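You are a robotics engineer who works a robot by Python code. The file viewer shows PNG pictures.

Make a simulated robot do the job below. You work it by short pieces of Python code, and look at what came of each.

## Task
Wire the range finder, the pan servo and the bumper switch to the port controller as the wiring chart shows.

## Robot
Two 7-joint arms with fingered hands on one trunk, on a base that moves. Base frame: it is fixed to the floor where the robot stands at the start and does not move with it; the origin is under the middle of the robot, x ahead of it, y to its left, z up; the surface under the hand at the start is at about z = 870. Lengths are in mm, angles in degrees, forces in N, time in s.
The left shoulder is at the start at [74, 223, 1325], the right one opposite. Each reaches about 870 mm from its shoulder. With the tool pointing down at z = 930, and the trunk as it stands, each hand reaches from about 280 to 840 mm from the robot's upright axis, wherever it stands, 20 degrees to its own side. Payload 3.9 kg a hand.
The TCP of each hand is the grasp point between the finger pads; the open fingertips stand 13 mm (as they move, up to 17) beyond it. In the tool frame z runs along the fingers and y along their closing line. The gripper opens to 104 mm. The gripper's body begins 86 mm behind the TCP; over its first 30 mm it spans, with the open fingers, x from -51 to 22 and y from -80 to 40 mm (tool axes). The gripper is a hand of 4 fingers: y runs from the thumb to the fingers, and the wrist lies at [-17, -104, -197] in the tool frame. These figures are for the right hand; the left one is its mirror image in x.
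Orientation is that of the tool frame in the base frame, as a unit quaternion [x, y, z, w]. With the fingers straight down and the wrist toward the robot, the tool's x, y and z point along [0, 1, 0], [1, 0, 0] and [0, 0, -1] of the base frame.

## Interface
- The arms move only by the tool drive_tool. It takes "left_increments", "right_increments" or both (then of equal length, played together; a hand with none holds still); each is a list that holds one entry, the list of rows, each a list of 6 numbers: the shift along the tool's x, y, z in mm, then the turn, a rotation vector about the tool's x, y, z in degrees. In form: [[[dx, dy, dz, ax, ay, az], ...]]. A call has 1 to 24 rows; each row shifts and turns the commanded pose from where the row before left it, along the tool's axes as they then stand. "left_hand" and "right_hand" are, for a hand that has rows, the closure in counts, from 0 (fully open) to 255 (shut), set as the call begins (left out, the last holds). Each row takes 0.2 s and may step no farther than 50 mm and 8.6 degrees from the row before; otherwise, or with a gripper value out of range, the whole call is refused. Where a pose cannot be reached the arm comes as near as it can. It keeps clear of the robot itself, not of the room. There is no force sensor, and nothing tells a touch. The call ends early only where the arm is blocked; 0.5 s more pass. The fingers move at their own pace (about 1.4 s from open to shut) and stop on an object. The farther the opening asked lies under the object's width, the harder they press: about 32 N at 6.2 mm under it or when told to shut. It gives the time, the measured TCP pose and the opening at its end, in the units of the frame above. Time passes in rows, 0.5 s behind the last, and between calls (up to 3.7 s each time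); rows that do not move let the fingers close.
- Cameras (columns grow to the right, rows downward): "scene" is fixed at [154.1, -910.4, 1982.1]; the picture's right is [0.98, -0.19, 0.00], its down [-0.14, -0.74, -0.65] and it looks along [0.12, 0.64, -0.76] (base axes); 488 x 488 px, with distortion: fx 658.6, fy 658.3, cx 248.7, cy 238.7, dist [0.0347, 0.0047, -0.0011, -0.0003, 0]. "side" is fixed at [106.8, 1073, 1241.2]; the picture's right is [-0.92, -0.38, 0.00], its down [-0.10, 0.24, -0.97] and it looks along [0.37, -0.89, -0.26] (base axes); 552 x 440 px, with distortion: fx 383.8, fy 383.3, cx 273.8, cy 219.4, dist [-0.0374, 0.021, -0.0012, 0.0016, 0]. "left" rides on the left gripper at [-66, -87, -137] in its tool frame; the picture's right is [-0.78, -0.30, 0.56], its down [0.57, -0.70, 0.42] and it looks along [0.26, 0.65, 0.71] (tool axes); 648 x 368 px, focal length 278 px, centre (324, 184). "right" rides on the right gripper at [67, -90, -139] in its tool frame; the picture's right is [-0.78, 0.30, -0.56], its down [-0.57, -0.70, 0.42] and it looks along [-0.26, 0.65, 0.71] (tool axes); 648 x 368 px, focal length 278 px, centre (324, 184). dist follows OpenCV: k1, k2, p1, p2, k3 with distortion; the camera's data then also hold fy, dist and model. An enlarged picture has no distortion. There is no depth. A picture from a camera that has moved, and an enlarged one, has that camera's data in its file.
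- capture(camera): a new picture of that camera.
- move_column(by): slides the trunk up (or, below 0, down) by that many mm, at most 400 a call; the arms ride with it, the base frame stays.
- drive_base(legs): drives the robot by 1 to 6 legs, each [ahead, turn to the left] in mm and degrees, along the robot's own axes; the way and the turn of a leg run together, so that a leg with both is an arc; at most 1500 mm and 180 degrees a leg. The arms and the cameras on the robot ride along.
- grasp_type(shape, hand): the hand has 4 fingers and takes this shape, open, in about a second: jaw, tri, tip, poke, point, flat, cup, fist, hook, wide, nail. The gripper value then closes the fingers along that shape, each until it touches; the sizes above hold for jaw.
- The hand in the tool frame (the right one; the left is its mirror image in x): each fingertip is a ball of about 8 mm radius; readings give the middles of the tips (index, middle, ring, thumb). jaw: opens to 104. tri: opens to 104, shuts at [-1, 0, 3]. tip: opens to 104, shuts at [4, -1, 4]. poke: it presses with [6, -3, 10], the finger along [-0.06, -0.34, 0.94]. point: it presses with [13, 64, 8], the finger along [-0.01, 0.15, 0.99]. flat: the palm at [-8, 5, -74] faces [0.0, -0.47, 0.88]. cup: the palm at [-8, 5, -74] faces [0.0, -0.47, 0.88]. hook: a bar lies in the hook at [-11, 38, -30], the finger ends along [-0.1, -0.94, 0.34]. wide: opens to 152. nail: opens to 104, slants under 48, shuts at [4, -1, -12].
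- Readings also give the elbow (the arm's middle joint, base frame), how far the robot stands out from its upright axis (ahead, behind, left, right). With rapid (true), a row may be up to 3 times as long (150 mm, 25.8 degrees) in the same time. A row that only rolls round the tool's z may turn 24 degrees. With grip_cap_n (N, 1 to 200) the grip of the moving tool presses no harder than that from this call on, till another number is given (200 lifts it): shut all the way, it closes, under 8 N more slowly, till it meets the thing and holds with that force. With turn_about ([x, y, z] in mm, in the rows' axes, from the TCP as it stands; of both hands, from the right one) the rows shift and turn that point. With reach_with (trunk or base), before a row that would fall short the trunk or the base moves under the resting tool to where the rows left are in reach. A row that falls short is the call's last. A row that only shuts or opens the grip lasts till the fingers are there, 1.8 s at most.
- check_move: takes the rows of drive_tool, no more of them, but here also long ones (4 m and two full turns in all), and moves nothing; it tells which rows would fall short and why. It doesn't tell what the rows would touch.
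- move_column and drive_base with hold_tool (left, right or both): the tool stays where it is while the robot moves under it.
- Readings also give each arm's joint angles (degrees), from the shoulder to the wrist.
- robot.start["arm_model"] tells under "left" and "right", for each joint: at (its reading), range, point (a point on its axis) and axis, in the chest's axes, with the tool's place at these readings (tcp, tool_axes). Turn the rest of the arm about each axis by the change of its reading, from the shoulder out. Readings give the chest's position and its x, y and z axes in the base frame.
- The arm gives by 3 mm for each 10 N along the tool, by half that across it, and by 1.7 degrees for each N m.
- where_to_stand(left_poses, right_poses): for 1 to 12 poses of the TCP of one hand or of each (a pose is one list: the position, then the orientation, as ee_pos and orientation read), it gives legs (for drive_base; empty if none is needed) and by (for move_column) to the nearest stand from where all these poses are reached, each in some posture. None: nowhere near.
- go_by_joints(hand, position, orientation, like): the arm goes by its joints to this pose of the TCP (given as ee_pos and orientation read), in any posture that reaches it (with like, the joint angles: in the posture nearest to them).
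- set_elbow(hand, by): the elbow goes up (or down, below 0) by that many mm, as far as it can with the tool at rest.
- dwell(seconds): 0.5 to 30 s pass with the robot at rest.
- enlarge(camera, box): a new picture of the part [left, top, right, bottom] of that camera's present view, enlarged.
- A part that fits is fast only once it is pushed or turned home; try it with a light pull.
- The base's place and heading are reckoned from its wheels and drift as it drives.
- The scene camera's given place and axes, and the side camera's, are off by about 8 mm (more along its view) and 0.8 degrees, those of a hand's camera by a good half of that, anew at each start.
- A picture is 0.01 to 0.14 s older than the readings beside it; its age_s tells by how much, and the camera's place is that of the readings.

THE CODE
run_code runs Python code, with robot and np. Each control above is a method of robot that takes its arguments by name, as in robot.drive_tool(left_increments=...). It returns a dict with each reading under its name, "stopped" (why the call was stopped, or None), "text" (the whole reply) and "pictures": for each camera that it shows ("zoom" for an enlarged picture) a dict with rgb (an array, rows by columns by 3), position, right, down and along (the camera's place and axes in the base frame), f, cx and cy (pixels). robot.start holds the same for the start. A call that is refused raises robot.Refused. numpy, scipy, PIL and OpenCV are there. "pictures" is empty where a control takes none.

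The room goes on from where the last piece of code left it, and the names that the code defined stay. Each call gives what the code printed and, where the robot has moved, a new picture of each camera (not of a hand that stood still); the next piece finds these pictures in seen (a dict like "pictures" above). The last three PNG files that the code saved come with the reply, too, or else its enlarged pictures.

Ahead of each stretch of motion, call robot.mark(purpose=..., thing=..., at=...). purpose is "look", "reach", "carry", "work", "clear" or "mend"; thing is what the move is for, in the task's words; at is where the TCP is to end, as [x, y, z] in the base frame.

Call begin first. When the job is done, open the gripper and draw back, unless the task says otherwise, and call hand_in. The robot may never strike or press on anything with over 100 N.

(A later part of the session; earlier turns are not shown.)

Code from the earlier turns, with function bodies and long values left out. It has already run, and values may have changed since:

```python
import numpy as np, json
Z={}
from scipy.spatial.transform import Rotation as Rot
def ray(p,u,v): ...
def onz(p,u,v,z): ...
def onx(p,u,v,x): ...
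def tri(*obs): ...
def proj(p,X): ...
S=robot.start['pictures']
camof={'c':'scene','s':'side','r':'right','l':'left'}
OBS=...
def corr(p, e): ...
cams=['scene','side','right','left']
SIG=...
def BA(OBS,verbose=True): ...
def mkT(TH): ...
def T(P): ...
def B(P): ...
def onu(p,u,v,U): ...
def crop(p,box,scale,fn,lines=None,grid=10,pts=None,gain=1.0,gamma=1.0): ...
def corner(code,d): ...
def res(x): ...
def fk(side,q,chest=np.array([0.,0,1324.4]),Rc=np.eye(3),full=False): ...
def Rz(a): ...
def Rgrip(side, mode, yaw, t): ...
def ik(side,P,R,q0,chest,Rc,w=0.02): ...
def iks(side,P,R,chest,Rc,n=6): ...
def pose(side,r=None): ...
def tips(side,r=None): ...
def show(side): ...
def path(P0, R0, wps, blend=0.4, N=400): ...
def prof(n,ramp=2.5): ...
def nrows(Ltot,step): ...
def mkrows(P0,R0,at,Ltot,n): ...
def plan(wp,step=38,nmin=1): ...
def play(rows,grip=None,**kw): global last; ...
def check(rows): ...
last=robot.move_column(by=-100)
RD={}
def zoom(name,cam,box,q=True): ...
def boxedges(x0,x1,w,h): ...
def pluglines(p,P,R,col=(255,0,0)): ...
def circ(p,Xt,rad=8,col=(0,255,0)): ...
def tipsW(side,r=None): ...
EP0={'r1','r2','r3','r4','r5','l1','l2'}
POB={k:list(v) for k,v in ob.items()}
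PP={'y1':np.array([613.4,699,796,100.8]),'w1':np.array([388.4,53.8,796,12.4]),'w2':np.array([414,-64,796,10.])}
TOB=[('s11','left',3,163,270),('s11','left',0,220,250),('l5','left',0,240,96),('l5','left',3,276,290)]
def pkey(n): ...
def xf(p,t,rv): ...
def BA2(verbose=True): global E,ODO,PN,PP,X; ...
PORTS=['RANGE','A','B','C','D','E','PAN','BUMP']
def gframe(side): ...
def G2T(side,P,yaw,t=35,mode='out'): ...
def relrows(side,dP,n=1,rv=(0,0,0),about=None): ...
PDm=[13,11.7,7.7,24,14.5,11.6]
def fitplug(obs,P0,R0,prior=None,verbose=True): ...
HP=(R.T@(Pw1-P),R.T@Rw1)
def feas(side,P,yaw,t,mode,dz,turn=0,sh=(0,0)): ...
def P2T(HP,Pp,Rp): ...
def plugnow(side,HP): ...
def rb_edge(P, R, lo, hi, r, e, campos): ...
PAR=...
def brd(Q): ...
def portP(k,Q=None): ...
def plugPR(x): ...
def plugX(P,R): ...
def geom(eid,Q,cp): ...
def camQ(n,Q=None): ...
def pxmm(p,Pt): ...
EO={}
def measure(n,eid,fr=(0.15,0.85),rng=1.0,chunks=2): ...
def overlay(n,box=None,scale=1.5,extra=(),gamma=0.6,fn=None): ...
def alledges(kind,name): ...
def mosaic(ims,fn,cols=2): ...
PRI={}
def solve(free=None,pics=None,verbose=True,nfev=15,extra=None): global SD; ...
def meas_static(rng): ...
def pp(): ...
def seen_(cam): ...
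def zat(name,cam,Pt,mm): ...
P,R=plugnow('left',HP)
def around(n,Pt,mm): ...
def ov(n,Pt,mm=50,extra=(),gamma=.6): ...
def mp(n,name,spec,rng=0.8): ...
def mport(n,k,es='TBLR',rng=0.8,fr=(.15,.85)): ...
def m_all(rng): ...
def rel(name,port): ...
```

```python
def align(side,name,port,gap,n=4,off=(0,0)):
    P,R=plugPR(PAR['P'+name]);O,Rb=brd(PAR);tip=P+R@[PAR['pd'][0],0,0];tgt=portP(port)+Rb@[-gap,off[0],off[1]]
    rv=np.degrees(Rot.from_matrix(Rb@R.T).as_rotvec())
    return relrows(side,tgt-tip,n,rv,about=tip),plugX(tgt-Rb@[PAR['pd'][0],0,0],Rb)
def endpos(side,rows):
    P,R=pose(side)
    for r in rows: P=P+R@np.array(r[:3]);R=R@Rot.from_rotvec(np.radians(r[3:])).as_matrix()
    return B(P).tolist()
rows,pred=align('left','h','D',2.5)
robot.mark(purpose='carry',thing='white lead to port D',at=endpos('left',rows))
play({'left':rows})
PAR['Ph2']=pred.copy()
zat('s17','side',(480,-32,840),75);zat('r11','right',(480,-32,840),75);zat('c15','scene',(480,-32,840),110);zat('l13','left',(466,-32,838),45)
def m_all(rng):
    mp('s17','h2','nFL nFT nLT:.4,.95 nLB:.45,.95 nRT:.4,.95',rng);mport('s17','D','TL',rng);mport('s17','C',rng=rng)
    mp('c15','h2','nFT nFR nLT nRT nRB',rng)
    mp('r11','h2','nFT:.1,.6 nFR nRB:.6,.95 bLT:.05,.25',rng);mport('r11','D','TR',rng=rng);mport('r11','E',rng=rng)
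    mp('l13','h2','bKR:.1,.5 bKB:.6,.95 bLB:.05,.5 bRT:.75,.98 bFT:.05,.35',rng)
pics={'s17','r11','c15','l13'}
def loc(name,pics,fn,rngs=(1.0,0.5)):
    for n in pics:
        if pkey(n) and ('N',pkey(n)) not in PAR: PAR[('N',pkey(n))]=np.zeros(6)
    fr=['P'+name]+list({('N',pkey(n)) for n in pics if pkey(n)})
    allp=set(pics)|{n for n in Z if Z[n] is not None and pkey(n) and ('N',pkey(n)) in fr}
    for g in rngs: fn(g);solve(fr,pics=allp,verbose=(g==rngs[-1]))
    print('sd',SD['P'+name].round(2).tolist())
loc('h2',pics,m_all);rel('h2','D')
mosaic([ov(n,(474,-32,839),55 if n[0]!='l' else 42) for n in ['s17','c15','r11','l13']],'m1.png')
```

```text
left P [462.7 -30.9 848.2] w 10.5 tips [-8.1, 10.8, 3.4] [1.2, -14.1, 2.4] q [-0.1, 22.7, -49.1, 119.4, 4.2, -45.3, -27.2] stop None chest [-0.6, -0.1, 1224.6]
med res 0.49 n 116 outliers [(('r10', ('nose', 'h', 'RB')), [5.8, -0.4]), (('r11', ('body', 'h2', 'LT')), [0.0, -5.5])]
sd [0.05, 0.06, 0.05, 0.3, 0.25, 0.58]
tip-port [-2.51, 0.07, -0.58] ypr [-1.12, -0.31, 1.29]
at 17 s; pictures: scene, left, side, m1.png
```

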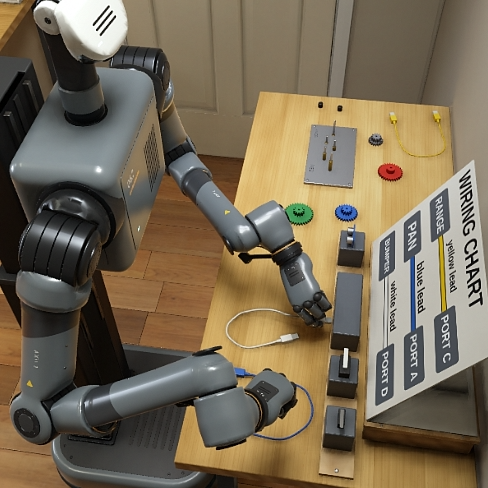

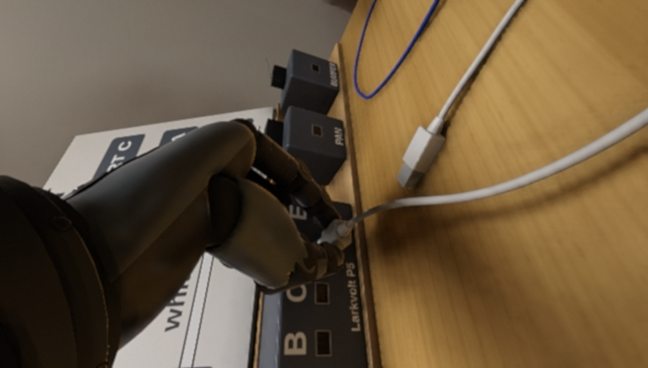

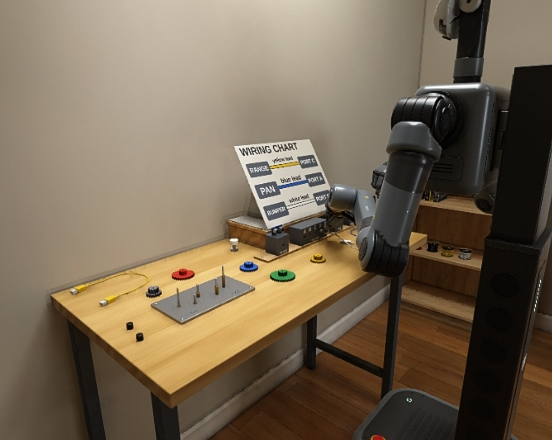

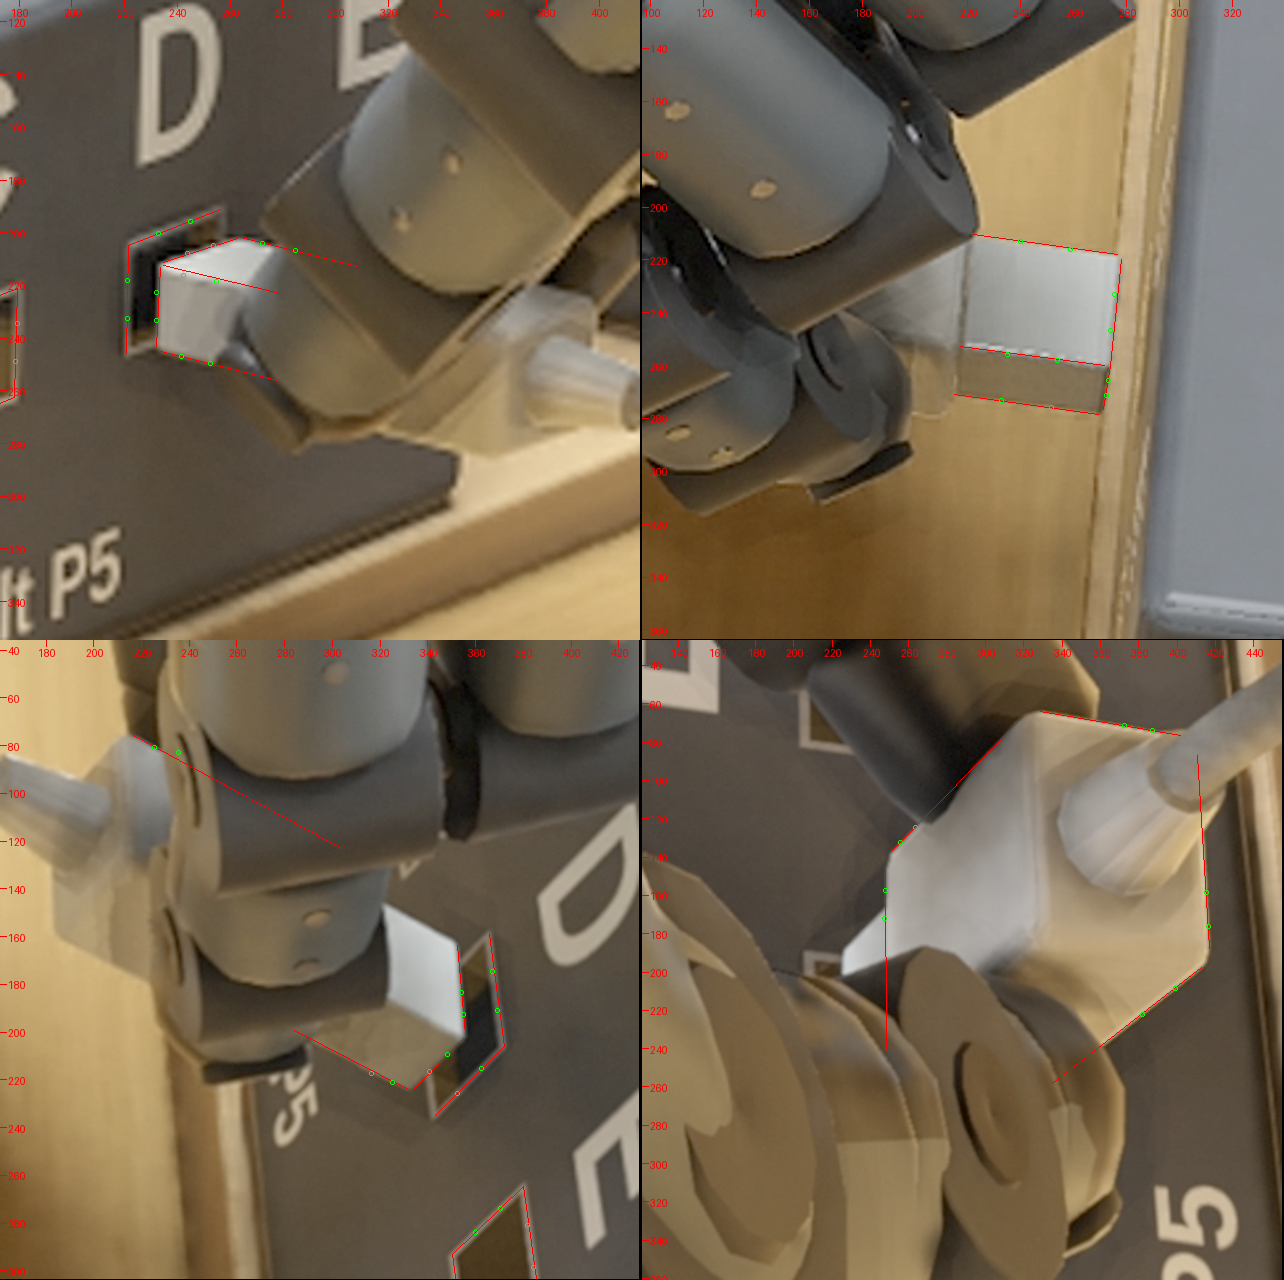

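```python
def ax(d): return brd(PAR)[1]@np.array([d,0,0.])
def chain(side,*rowsets):
    # later row sets are given as (dP,n) in the table frame and follow the earlier rows
    P,R=pose(side);out=list(rowsets[0])
    for r in out: R=R@Rot.from_rotvec(np.radians(r[3:])).as_matrix()
    for dP,n in rowsets[1:]: out+=[np.r_[R.T@(np.array(dP,float)/n),0,0,0].round(4).tolist()]*n
    return out
rows,pred=align('left','h2','D',1.5,n=1)
rows=chain('left',rows,(ax(7.5),4))
robot.mark(purpose='work',thing='white lead into port D',at=endpos('left',rows))
play({'left':rows},grip_cap_n=30)
PAR['Ph3']=pred.copy();PAR['Ph3'][:3]+=ax(7.5)
zat('s18','side',(484,-32,840),75);zat('r12','right',(484,-32,840),75);zat('c16','scene',(484,-32,840),110);zat('l14','left',(474,-32,838),45)
ex=alledges('nose','h3')+alledges('body','h3')
mosaic([ov(n,(480,-32,839),55 if n[0]!='l' else 42,extra=ex) for n in ['s18','c16','r12','l14']],'m1.png')
```

```text
left P [470.7 -30.9 850.3] w 9.7 tips [-8.2, 10.4, 3.5] [2.6, -13.8, 2.6] q [0.6, 22.2, -48.2, 118.5, 5.3, -44.6, -26.6] stop None chest [-1.0, 0.2, 1224.6]
at 18 s; pictures: scene, left, side, m1.png
```

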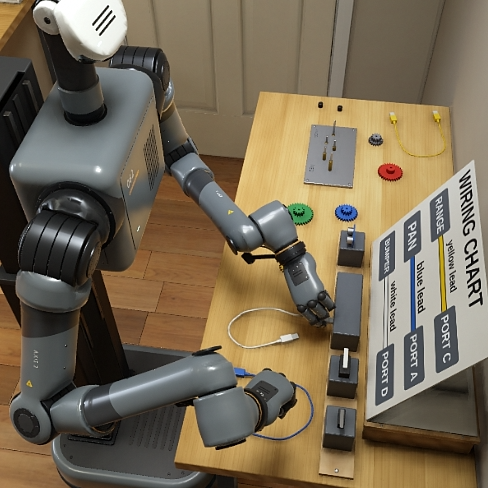

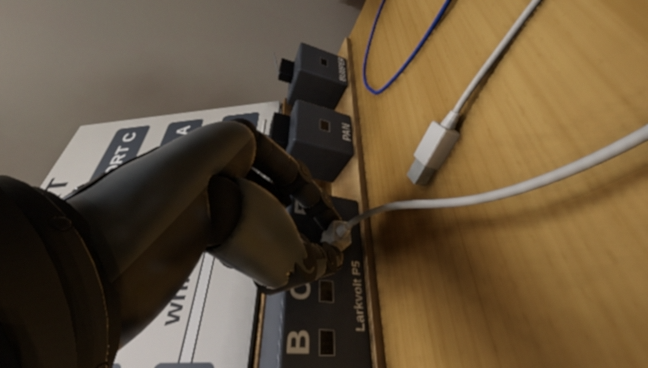

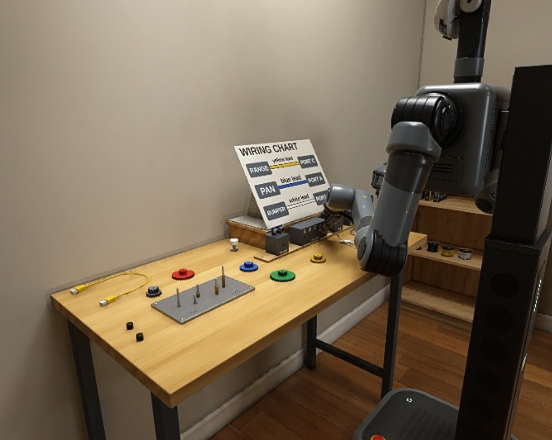

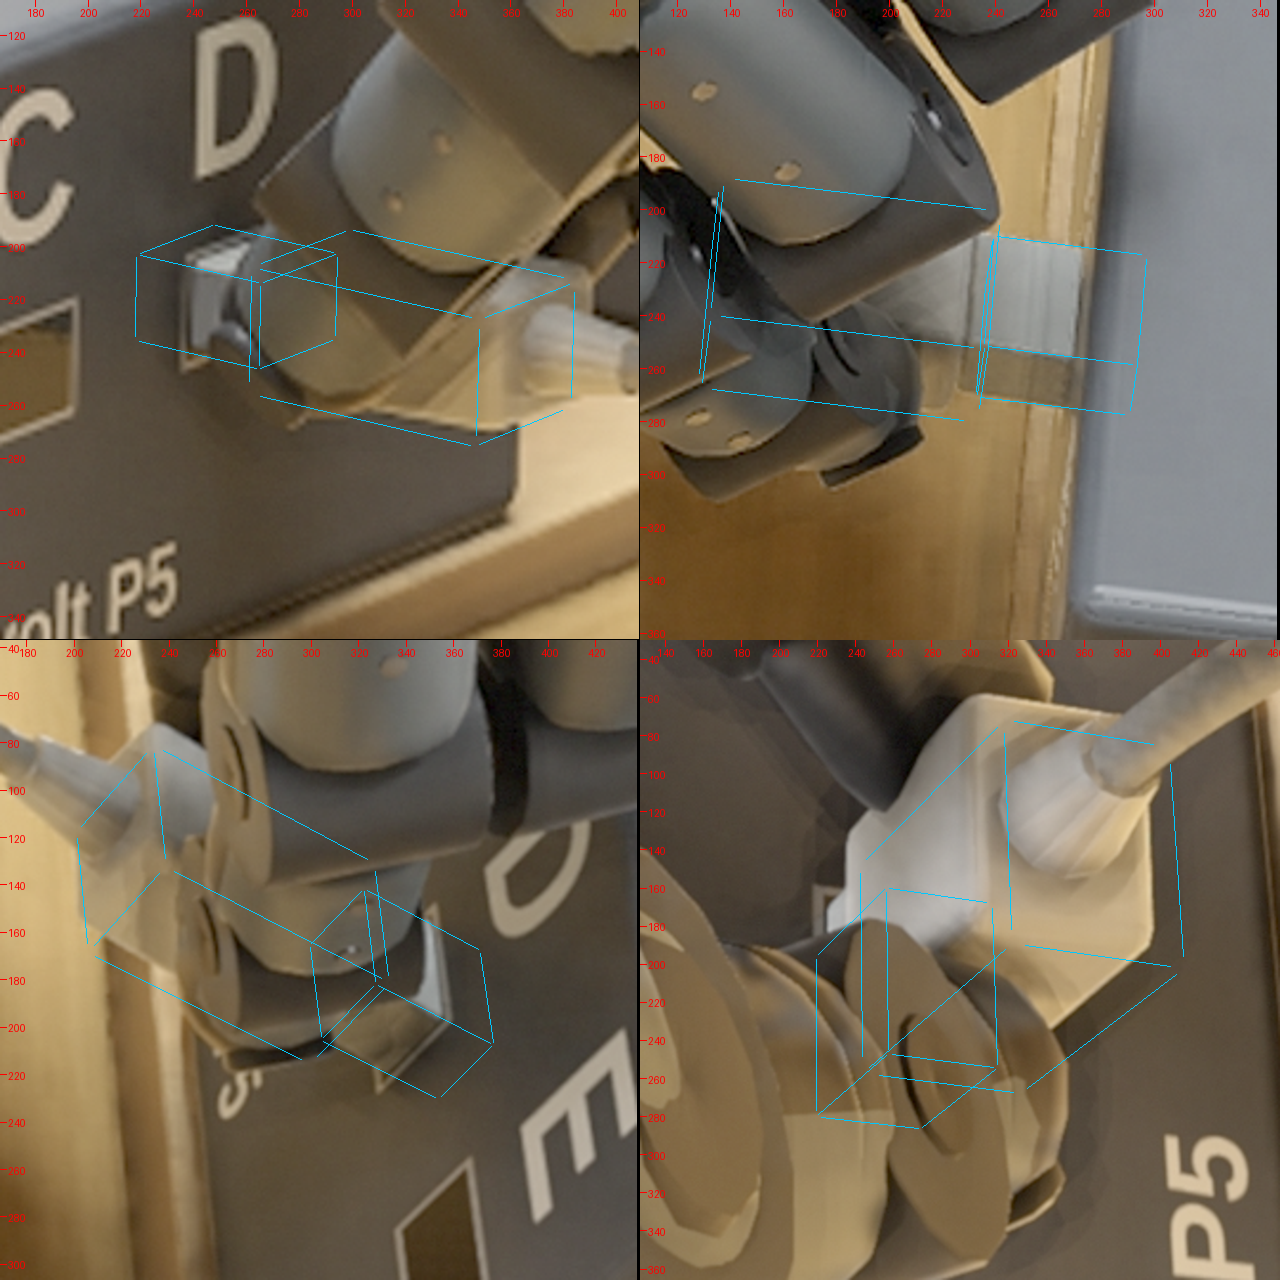

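```python
PAR['Ph3']=PAR['Ph3']+[-1.7,0,0.6,0,2.3,0]
def m_all(rng):
    mp('s18','h3','bLB:.05,.4 bRT:.05,.3 nLT:.4,.6',rng);mport('s18','D','TL',rng);mport('s18','C',rng=rng)
    mp('c16','h3','nLT:.1,.6 nRT:.1,.6 nRB:.1,.6 bFT:.1,.6',rng)
    mp('r12','h3','nRB:.4,.62 bLT:.02,.15 bRB:.05,.3 bKL:.6,.95',rng);mport('r12','E',rng=rng)
    mp('l14','h3','bKR:.1,.5 bKB:.6,.95 bLB:.05,.5 bRT:.75,.98 bFT:.05,.35',rng)
zoom('l15','left',[285,265,365,368])
for k in 'BC': mport('l15',k,rng=1.2)
loc('h3',{'s18','c16','r12','l14'},m_all,(1.2,0.7,0.5));rel('h3','D')
mosaic([ov(n,(480,-32,839),55 if n[0]!='l' else 42) for n in ['s18','c16','r12','l14']],'m1.png')
```

```text
med res 0.39 n 142 outliers [(('r10', ('nose', 'h', 'RB')), [5.8, -0.4]), (('r11', ('body', 'h2', 'LT')), [0.0, -5.4])]
sd [0.06, 0.06, 0.06, 0.22, 0.19, 0.45]
tip-port [4.12, -0.23, -0.2] ypr [-1.45, 3.32, -0.03]
at 18 s; pictures: m1.png
```

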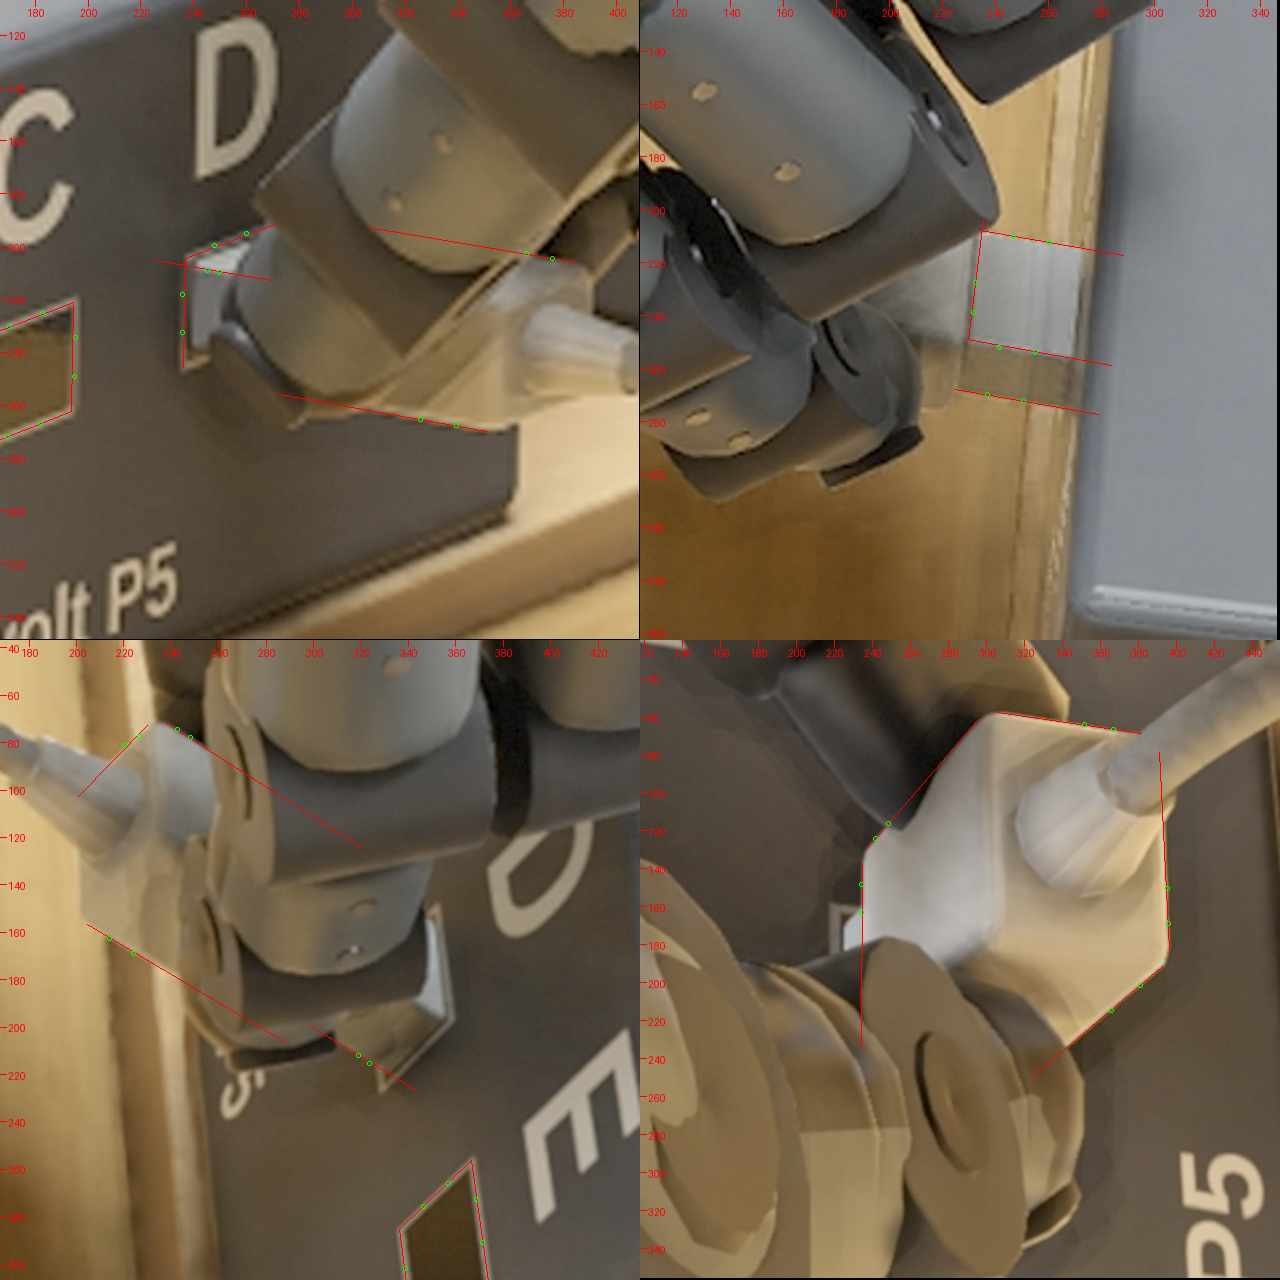

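```python
rows,pred=align('left','h3','D',-6.0,n=2)
rows=chain('left',rows,(ax(9.3),5))
robot.mark(purpose='work',thing='white lead into port D',at=endpos('left',rows));print(T(endpos('left',rows)))
play({'left':rows})
PAR['Ph4']=pred.copy();PAR['Ph4'][:3]+=ax(6.8)
zat('s19','side',(484,-32,840),75);zat('r13','right',(484,-32,840),75);zat('c17','scene',(484,-32,840),110);zat('l16','left',(479,-32,838),45)
ex=alledges('body','h4')
mosaic([ov(n,(480,-32,839),55 if n[0]!='l' else 42,extra=ex) for n in ['s19','c17','r13','l16']],'m1.png')
```

```text
[481.2 -31.3 849.2]
left P [475.4 -30.9 849.3] w 8.0 tips [-7.9, 8.0, 2.9] [2.6, -13.8, 2.6] q [-1.2, 20.1, -48.3, 116.5, -0.4, -41.6, -26.1] stop None chest [-0.6, 0.7, 1223.9]
at 20 s; pictures: scene, left, side, m1.png
```

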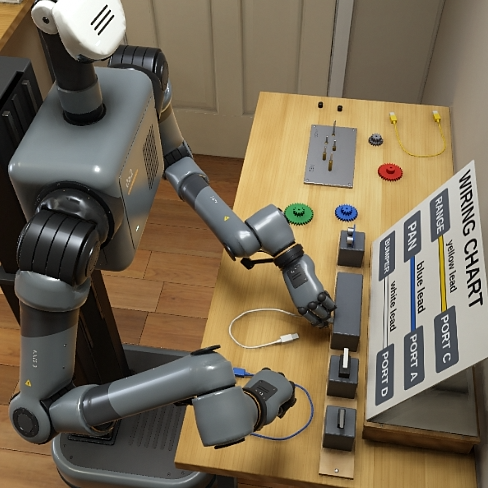

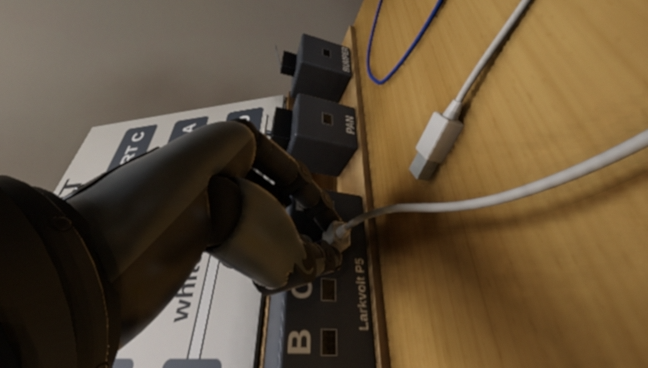

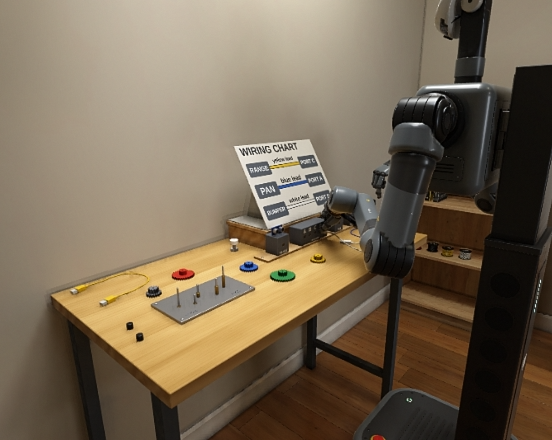

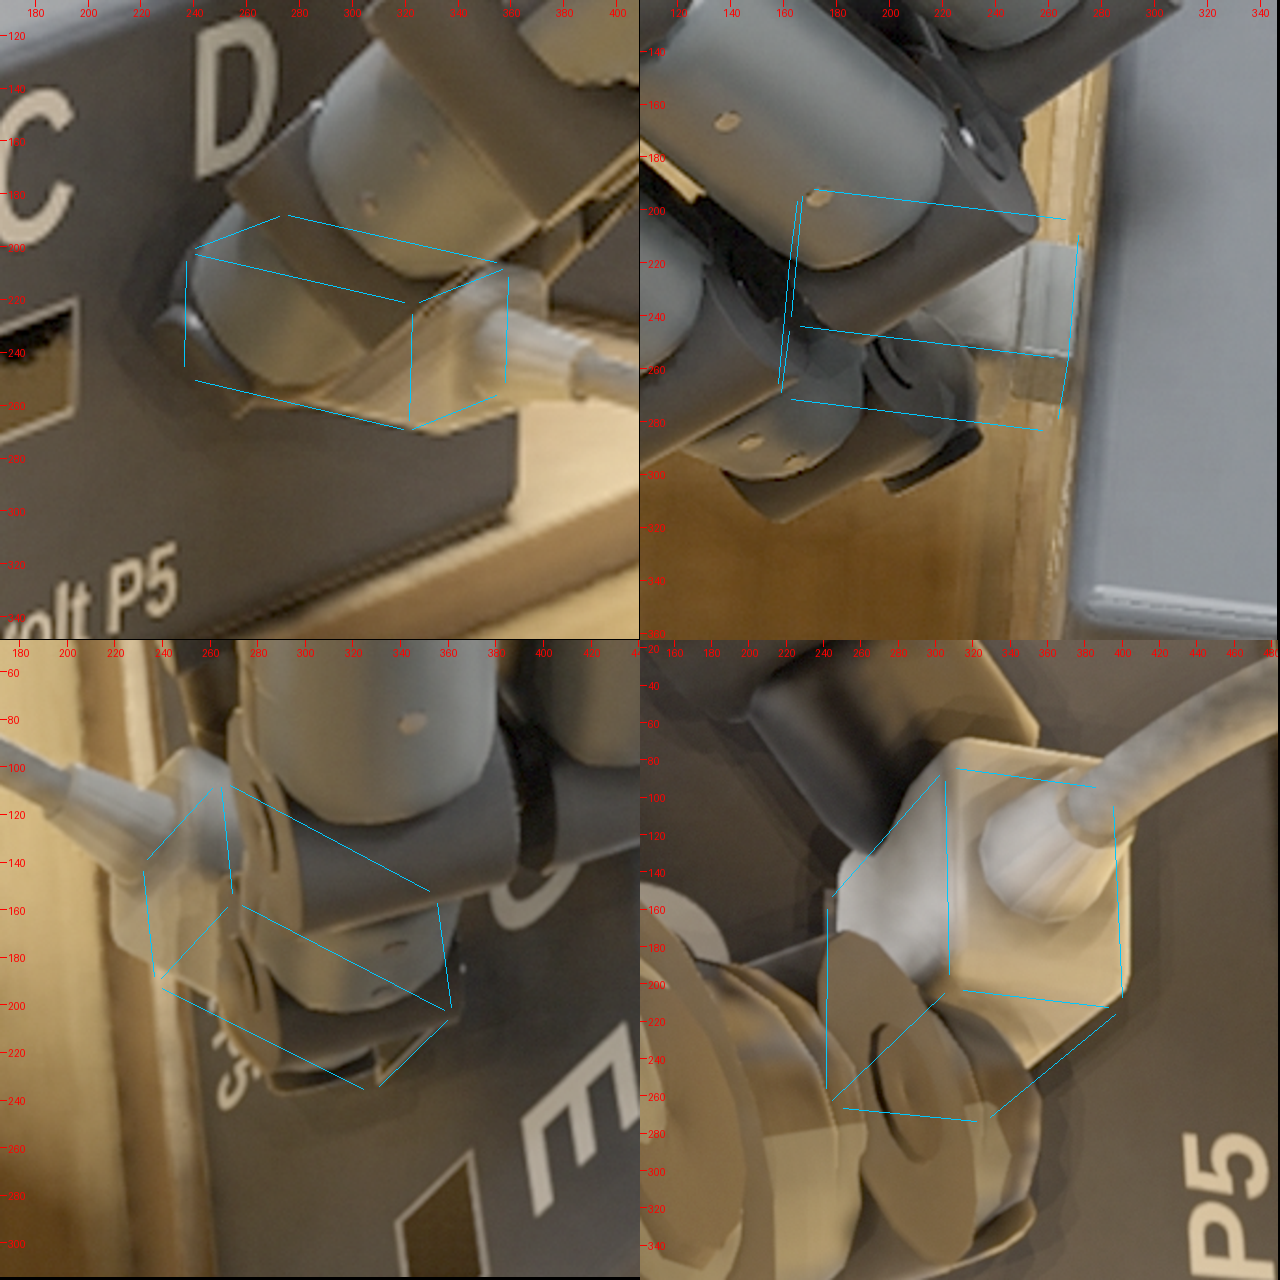

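```python
print(last['left_fingertips'])
PAR['Ph4']=PAR['Ph4']+[-4.6,0,0.0,0,0,0]
def m_all(rng):
    mp('s19','h4','bLB:.05,.4 bRT:.02,.15 bKR:.1,.3',rng);mport('s19','C',rng=rng)
    mp('c17','h4','nLT:.1,.3 nRT:.05,.3 nRB:.05,.3 bFT:.1,.6',rng)
    mp('r13','h4','bLT:.02,.15 bRB:.05,.3 bKL:.6,.95 bKB:.05,.3',rng);mport('r13','E',rng=rng)
    mp('l16','h4','bKR:.1,.5 bKB:.6,.95 bLB:.05,.5 bRT:.75,.98 bFT:.05,.25',rng)
zoom('l17','left',[285,265,365,368])
for k in 'BC': mport('l17',k,rng=1.2)
loc('h4',{'s19','c17','r13','l16'},m_all,(1.2,0.7,0.5));rel('h4','D')
mosaic([ov(n,(480,-32,839),55 if n[0]!='l' else 42) for n in ['s19','c17','r13','l16']],'m1.png')
for n in ['l12','l13','l14','l16']:
    r=RD[n];P,R=pose('left',r);N=PAR[('N',pkey(n))];print(n,P,'vis',P+T(N[:3]),tipsW('left',r)[[0,3]].ravel())
```

```text
[[-7.9, 8.0, 2.9], [11.3, -1.7, -56.9], [28.9, -4.6, -63.2], [2.6, -13.8, 2.6]]
med res 0.4 n 63 outliers [(('r13', ('body', 'h4', 'KL')), [-4.8, 1.7])]
sd [0.06, 0.07, 0.08, 0.25, 0.27, 0.5]
tip-port [8.24, -0.36, 0.06] ypr [-2.16, 0.96, 1.33]
l12 [455.8 -28.  847.2] vis [456.  -28.3 847.3] [455.3 -41.4 843.4 452.8 -15.5 841.5]
l13 [462.7 -30.9 848.2] vis [463.8 -29.8 847.6] [460.7 -43.7 843.1 461.8 -17.1 844.2]
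l14 [470.7 -30.9 850.3] vis [471.2 -30.1 849.1] [468.7 -43.5 845.3 470.8 -17.1 846.7]
l16 [475.4 -30.9 849.3] vis [476.2 -30.5 848.4] [473.3 -41.2 844.3 475.4 -17.1 845.7]
at 20 s; pictures: m1.png
```

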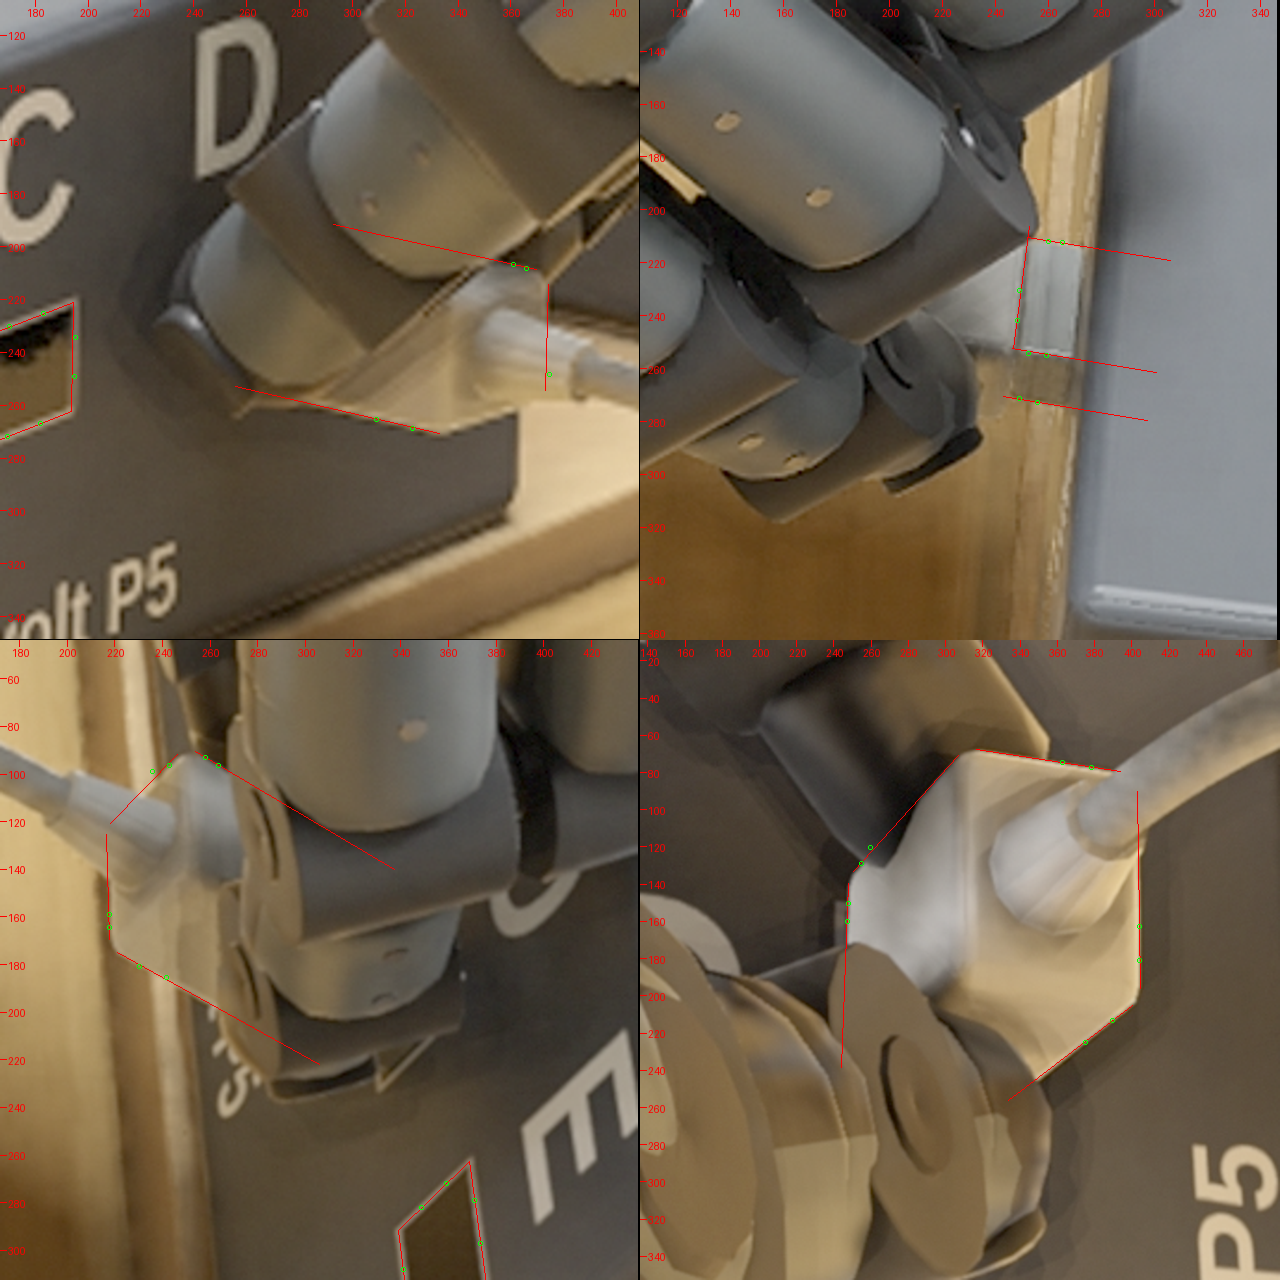

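```python
for n in ['l7','l12','l13','l14','l16']: print(n,RD[n]['left_fingertips'],RD[n]['left_width'])
zat('s20','side',(478,-32,870),150);zat('r14','right',(478,-32,865),150);zat('c18','scene',(478,-32,865),150)
mosaic([crop(Z[n],(0,0)+Z[n]['rgb'].shape[1::-1],1.4,'',grid=0,gamma=.55) for n in ['s20','r14','c18']],'m1.png')
```

```text
l7 [[-7.9, 9.7, 4.5], [10.7, -4.1, -48.4], [29.8, -7.6, -56.9], [3.0, -13.3, 1.6]] 9.8
l12 [[-8.1, 10.8, 3.4], [11.3, -1.7, -56.9], [28.9, -4.6, -63.2], [0.3, -13.9, 2.4]] 10.9
l13 [[-8.1, 10.8, 3.4], [11.3, -1.7, -56.9], [28.9, -4.6, -63.2], [1.2, -14.1, 2.4]] 10.5
l14 [[-8.2, 10.4, 3.5], [11.3, -1.7, -56.9], [28.9, -4.6, -63.2], [2.6, -13.8, 2.6]] 9.7
l16 [[-7.9, 8.0, 2.9], [11.3, -1.7, -56.9], [28.9, -4.6, -63.2], [2.6, -13.8, 2.6]] 8.0
at 20 s; pictures: m1.png
```

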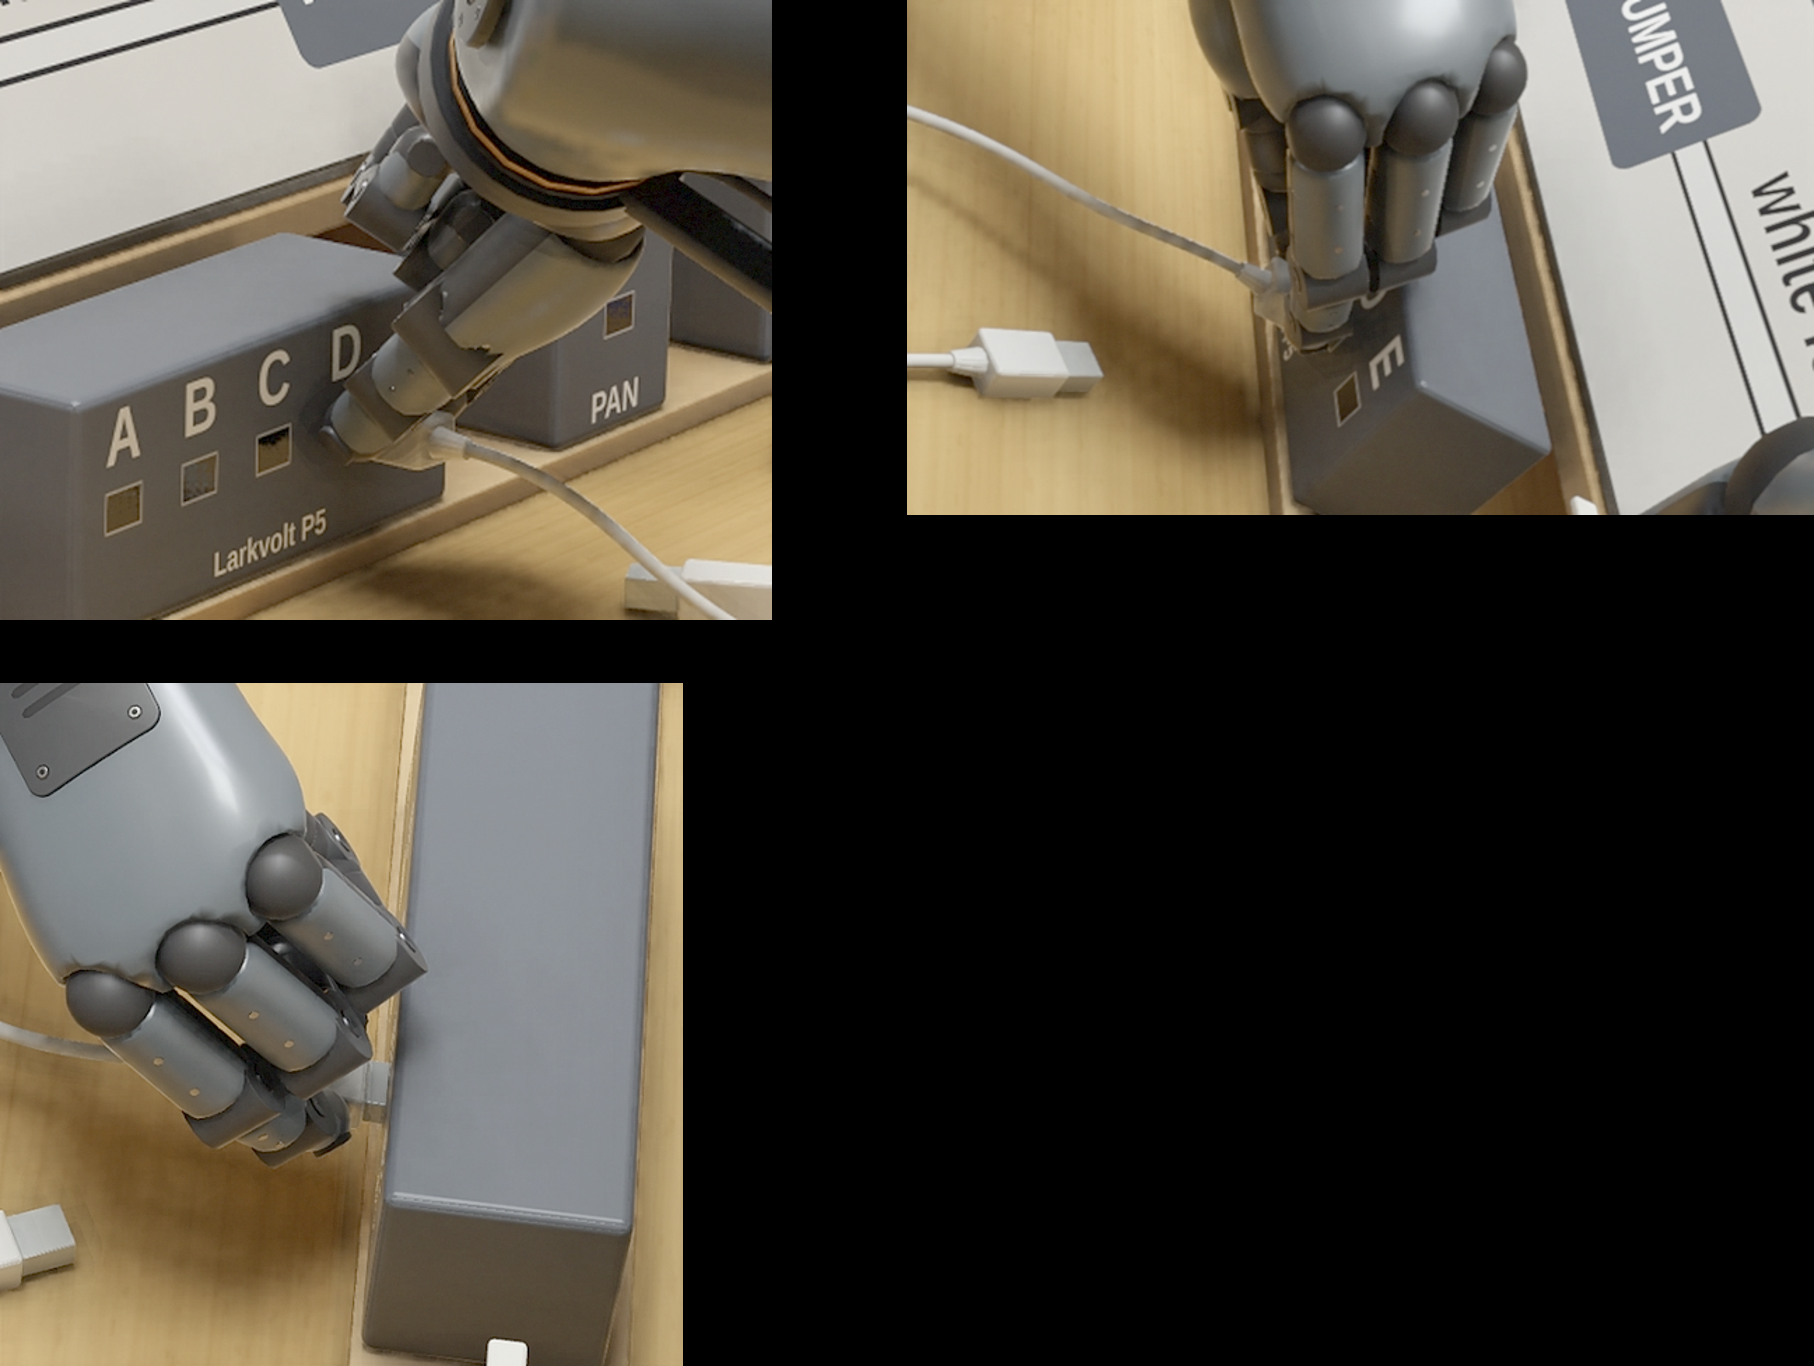

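```python
rows=relrows('left',[0,-0.9,-2.0],2)
robot.mark(purpose='work',thing='white lead into port D',at=endpos('left',rows))
play({'left':rows})
def refit(new,old,tag,port,d=(0,0,0),rngs=(1.0,0.6,0.5)):
    PAR['P'+new]=PAR['P'+old].copy();PAR['P'+new][:3]+=d;c=PAR['P'+new][:3]
    s,r,cn,l,l2='s'+tag,'r'+tag,'c'+tag,'l'+tag,'l'+tag+'b'
    zat(s,'side',c,75);zat(r,'right',c,75);zat(cn,'scene',c,110);zat(l,'left',c-[8,0,0],45);zoom(l2,'left',[285,265,365,368])
    for k in 'BC': mport(l2,k,rng=1.2)
    def m_all(rng):
        mp(s,new,'bLB:.05,.4 bRT:.02,.15 bKR:.1,.3',rng)
        mp(cn,new,'bFT:.1,.6 bRB:.85,.98',rng)
        mp(r,new,'bLT:.02,.15 bRB:.05,.3 bKB:.05,.3',rng);mport(r,'E',rng=rng)
        mp(l,new,'bKR:.1,.5 bKB:.6,.95 bLB:.05,.5 bFT:.05,.25',rng)
    loc(new,{s,r,cn,l},m_all,rngs);rel(new,port)
    P,R=pose('left');print('vis',P+T(PAR[('N',pkey(l))][:3]))
    mosaic([ov(n,c-[5,0,0],55 if n[0]!='l' else 42) for n in [s,cn,r,l]],'m1.png')
refit('h5','h4','21','D')
```

```text
left P [480.1 -32.3 847.8] w 8.0 tips [-7.9, 8.0, 2.9] [2.6, -13.8, 2.6] q [-0.9, 19.9, -48.2, 115.9, -0.5, -41.2, -26.2] stop None chest [-2.2, 1.3, 1225.1]
med res 0.5 n 60 outliers [(('r13', ('body', 'h4', 'KL')), [-4.3, 2.2]), (('r21', ('body', 'h5', 'KB')), [-4.9, -5.1]), (('s21', ('body', 'h5', 'LB')), [-4.6, -2.9])]
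sd [0.08, 0.13, 0.11, 0.42, 0.32, 0.65]
tip-port [8.11, -0.54, -2.13] ypr [-5.3, 4.8, 5.95]
vis [480.3 -31.8 847. ]
at 21 s; pictures: scene, left, side, m1.png
```

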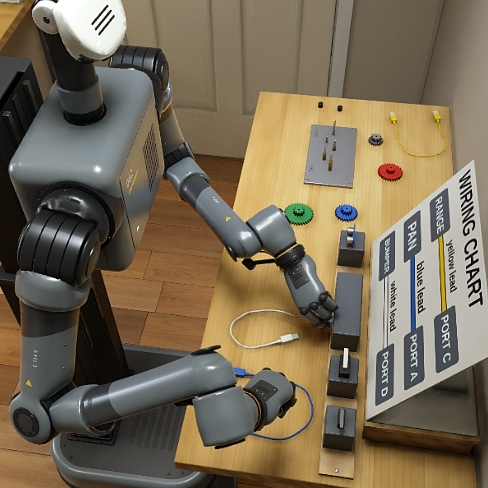

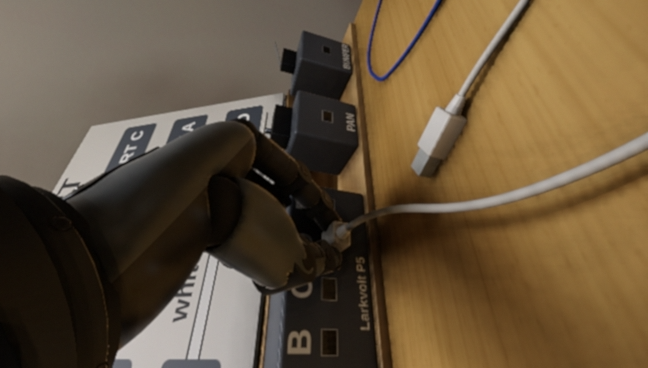

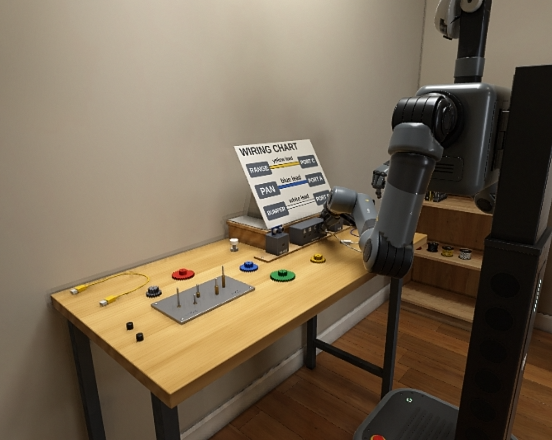

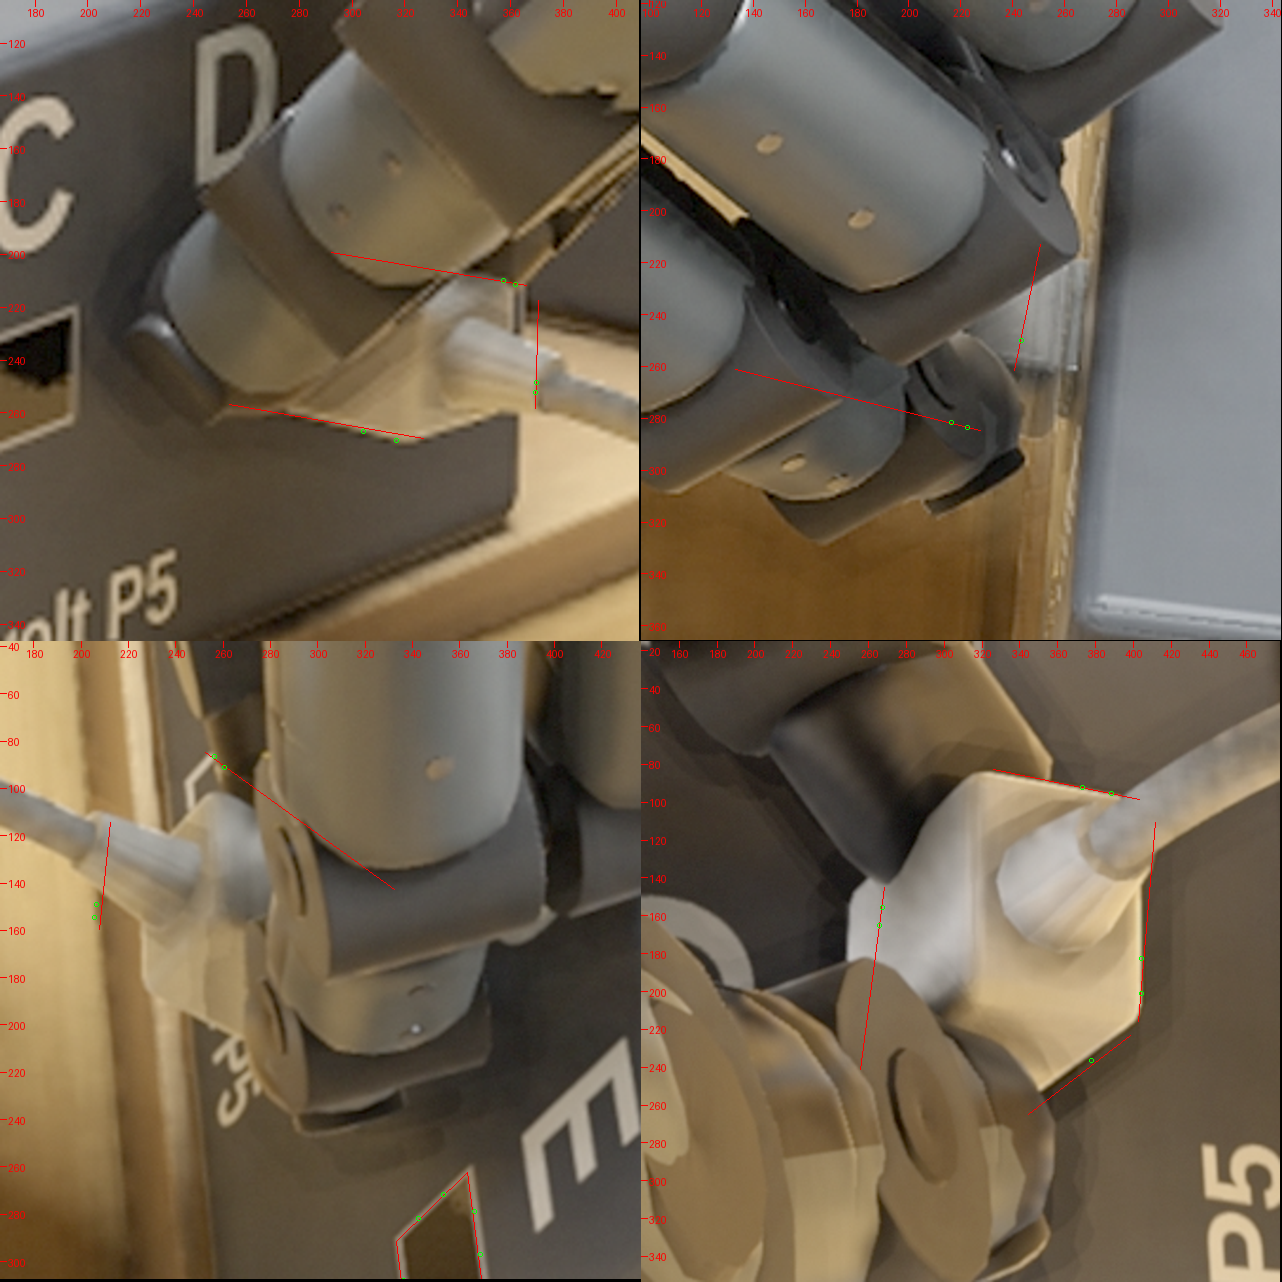

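```python
def drop(name):
    for k in list(EO):
        if k[1][1]==name and k[1][0] in('nose','body'): del EO[k]
drop('h5');PAR['Ph5']=plugX(portP('D')+ax(-0.6),brd(PAR)[1])
refit('h5','h5','21','D',rngs=(1.2,0.7,0.5))
```

```text
med res 0.48 n 61 outliers [(('l21', ('body', 'h5', 'LB')), [-0.3, -3.6]), (('r13', ('body', 'h4', 'KL')), [-4.4, 2.1])]
sd [0.09, 0.18, 0.11, 0.55, 0.33, 0.57]
tip-port [12.13, -2.75, -0.06] ypr [-5.92, -0.47, 0.2]
vis [480.3 -31.9 847.3]
at 21 s; pictures: m1.png
```

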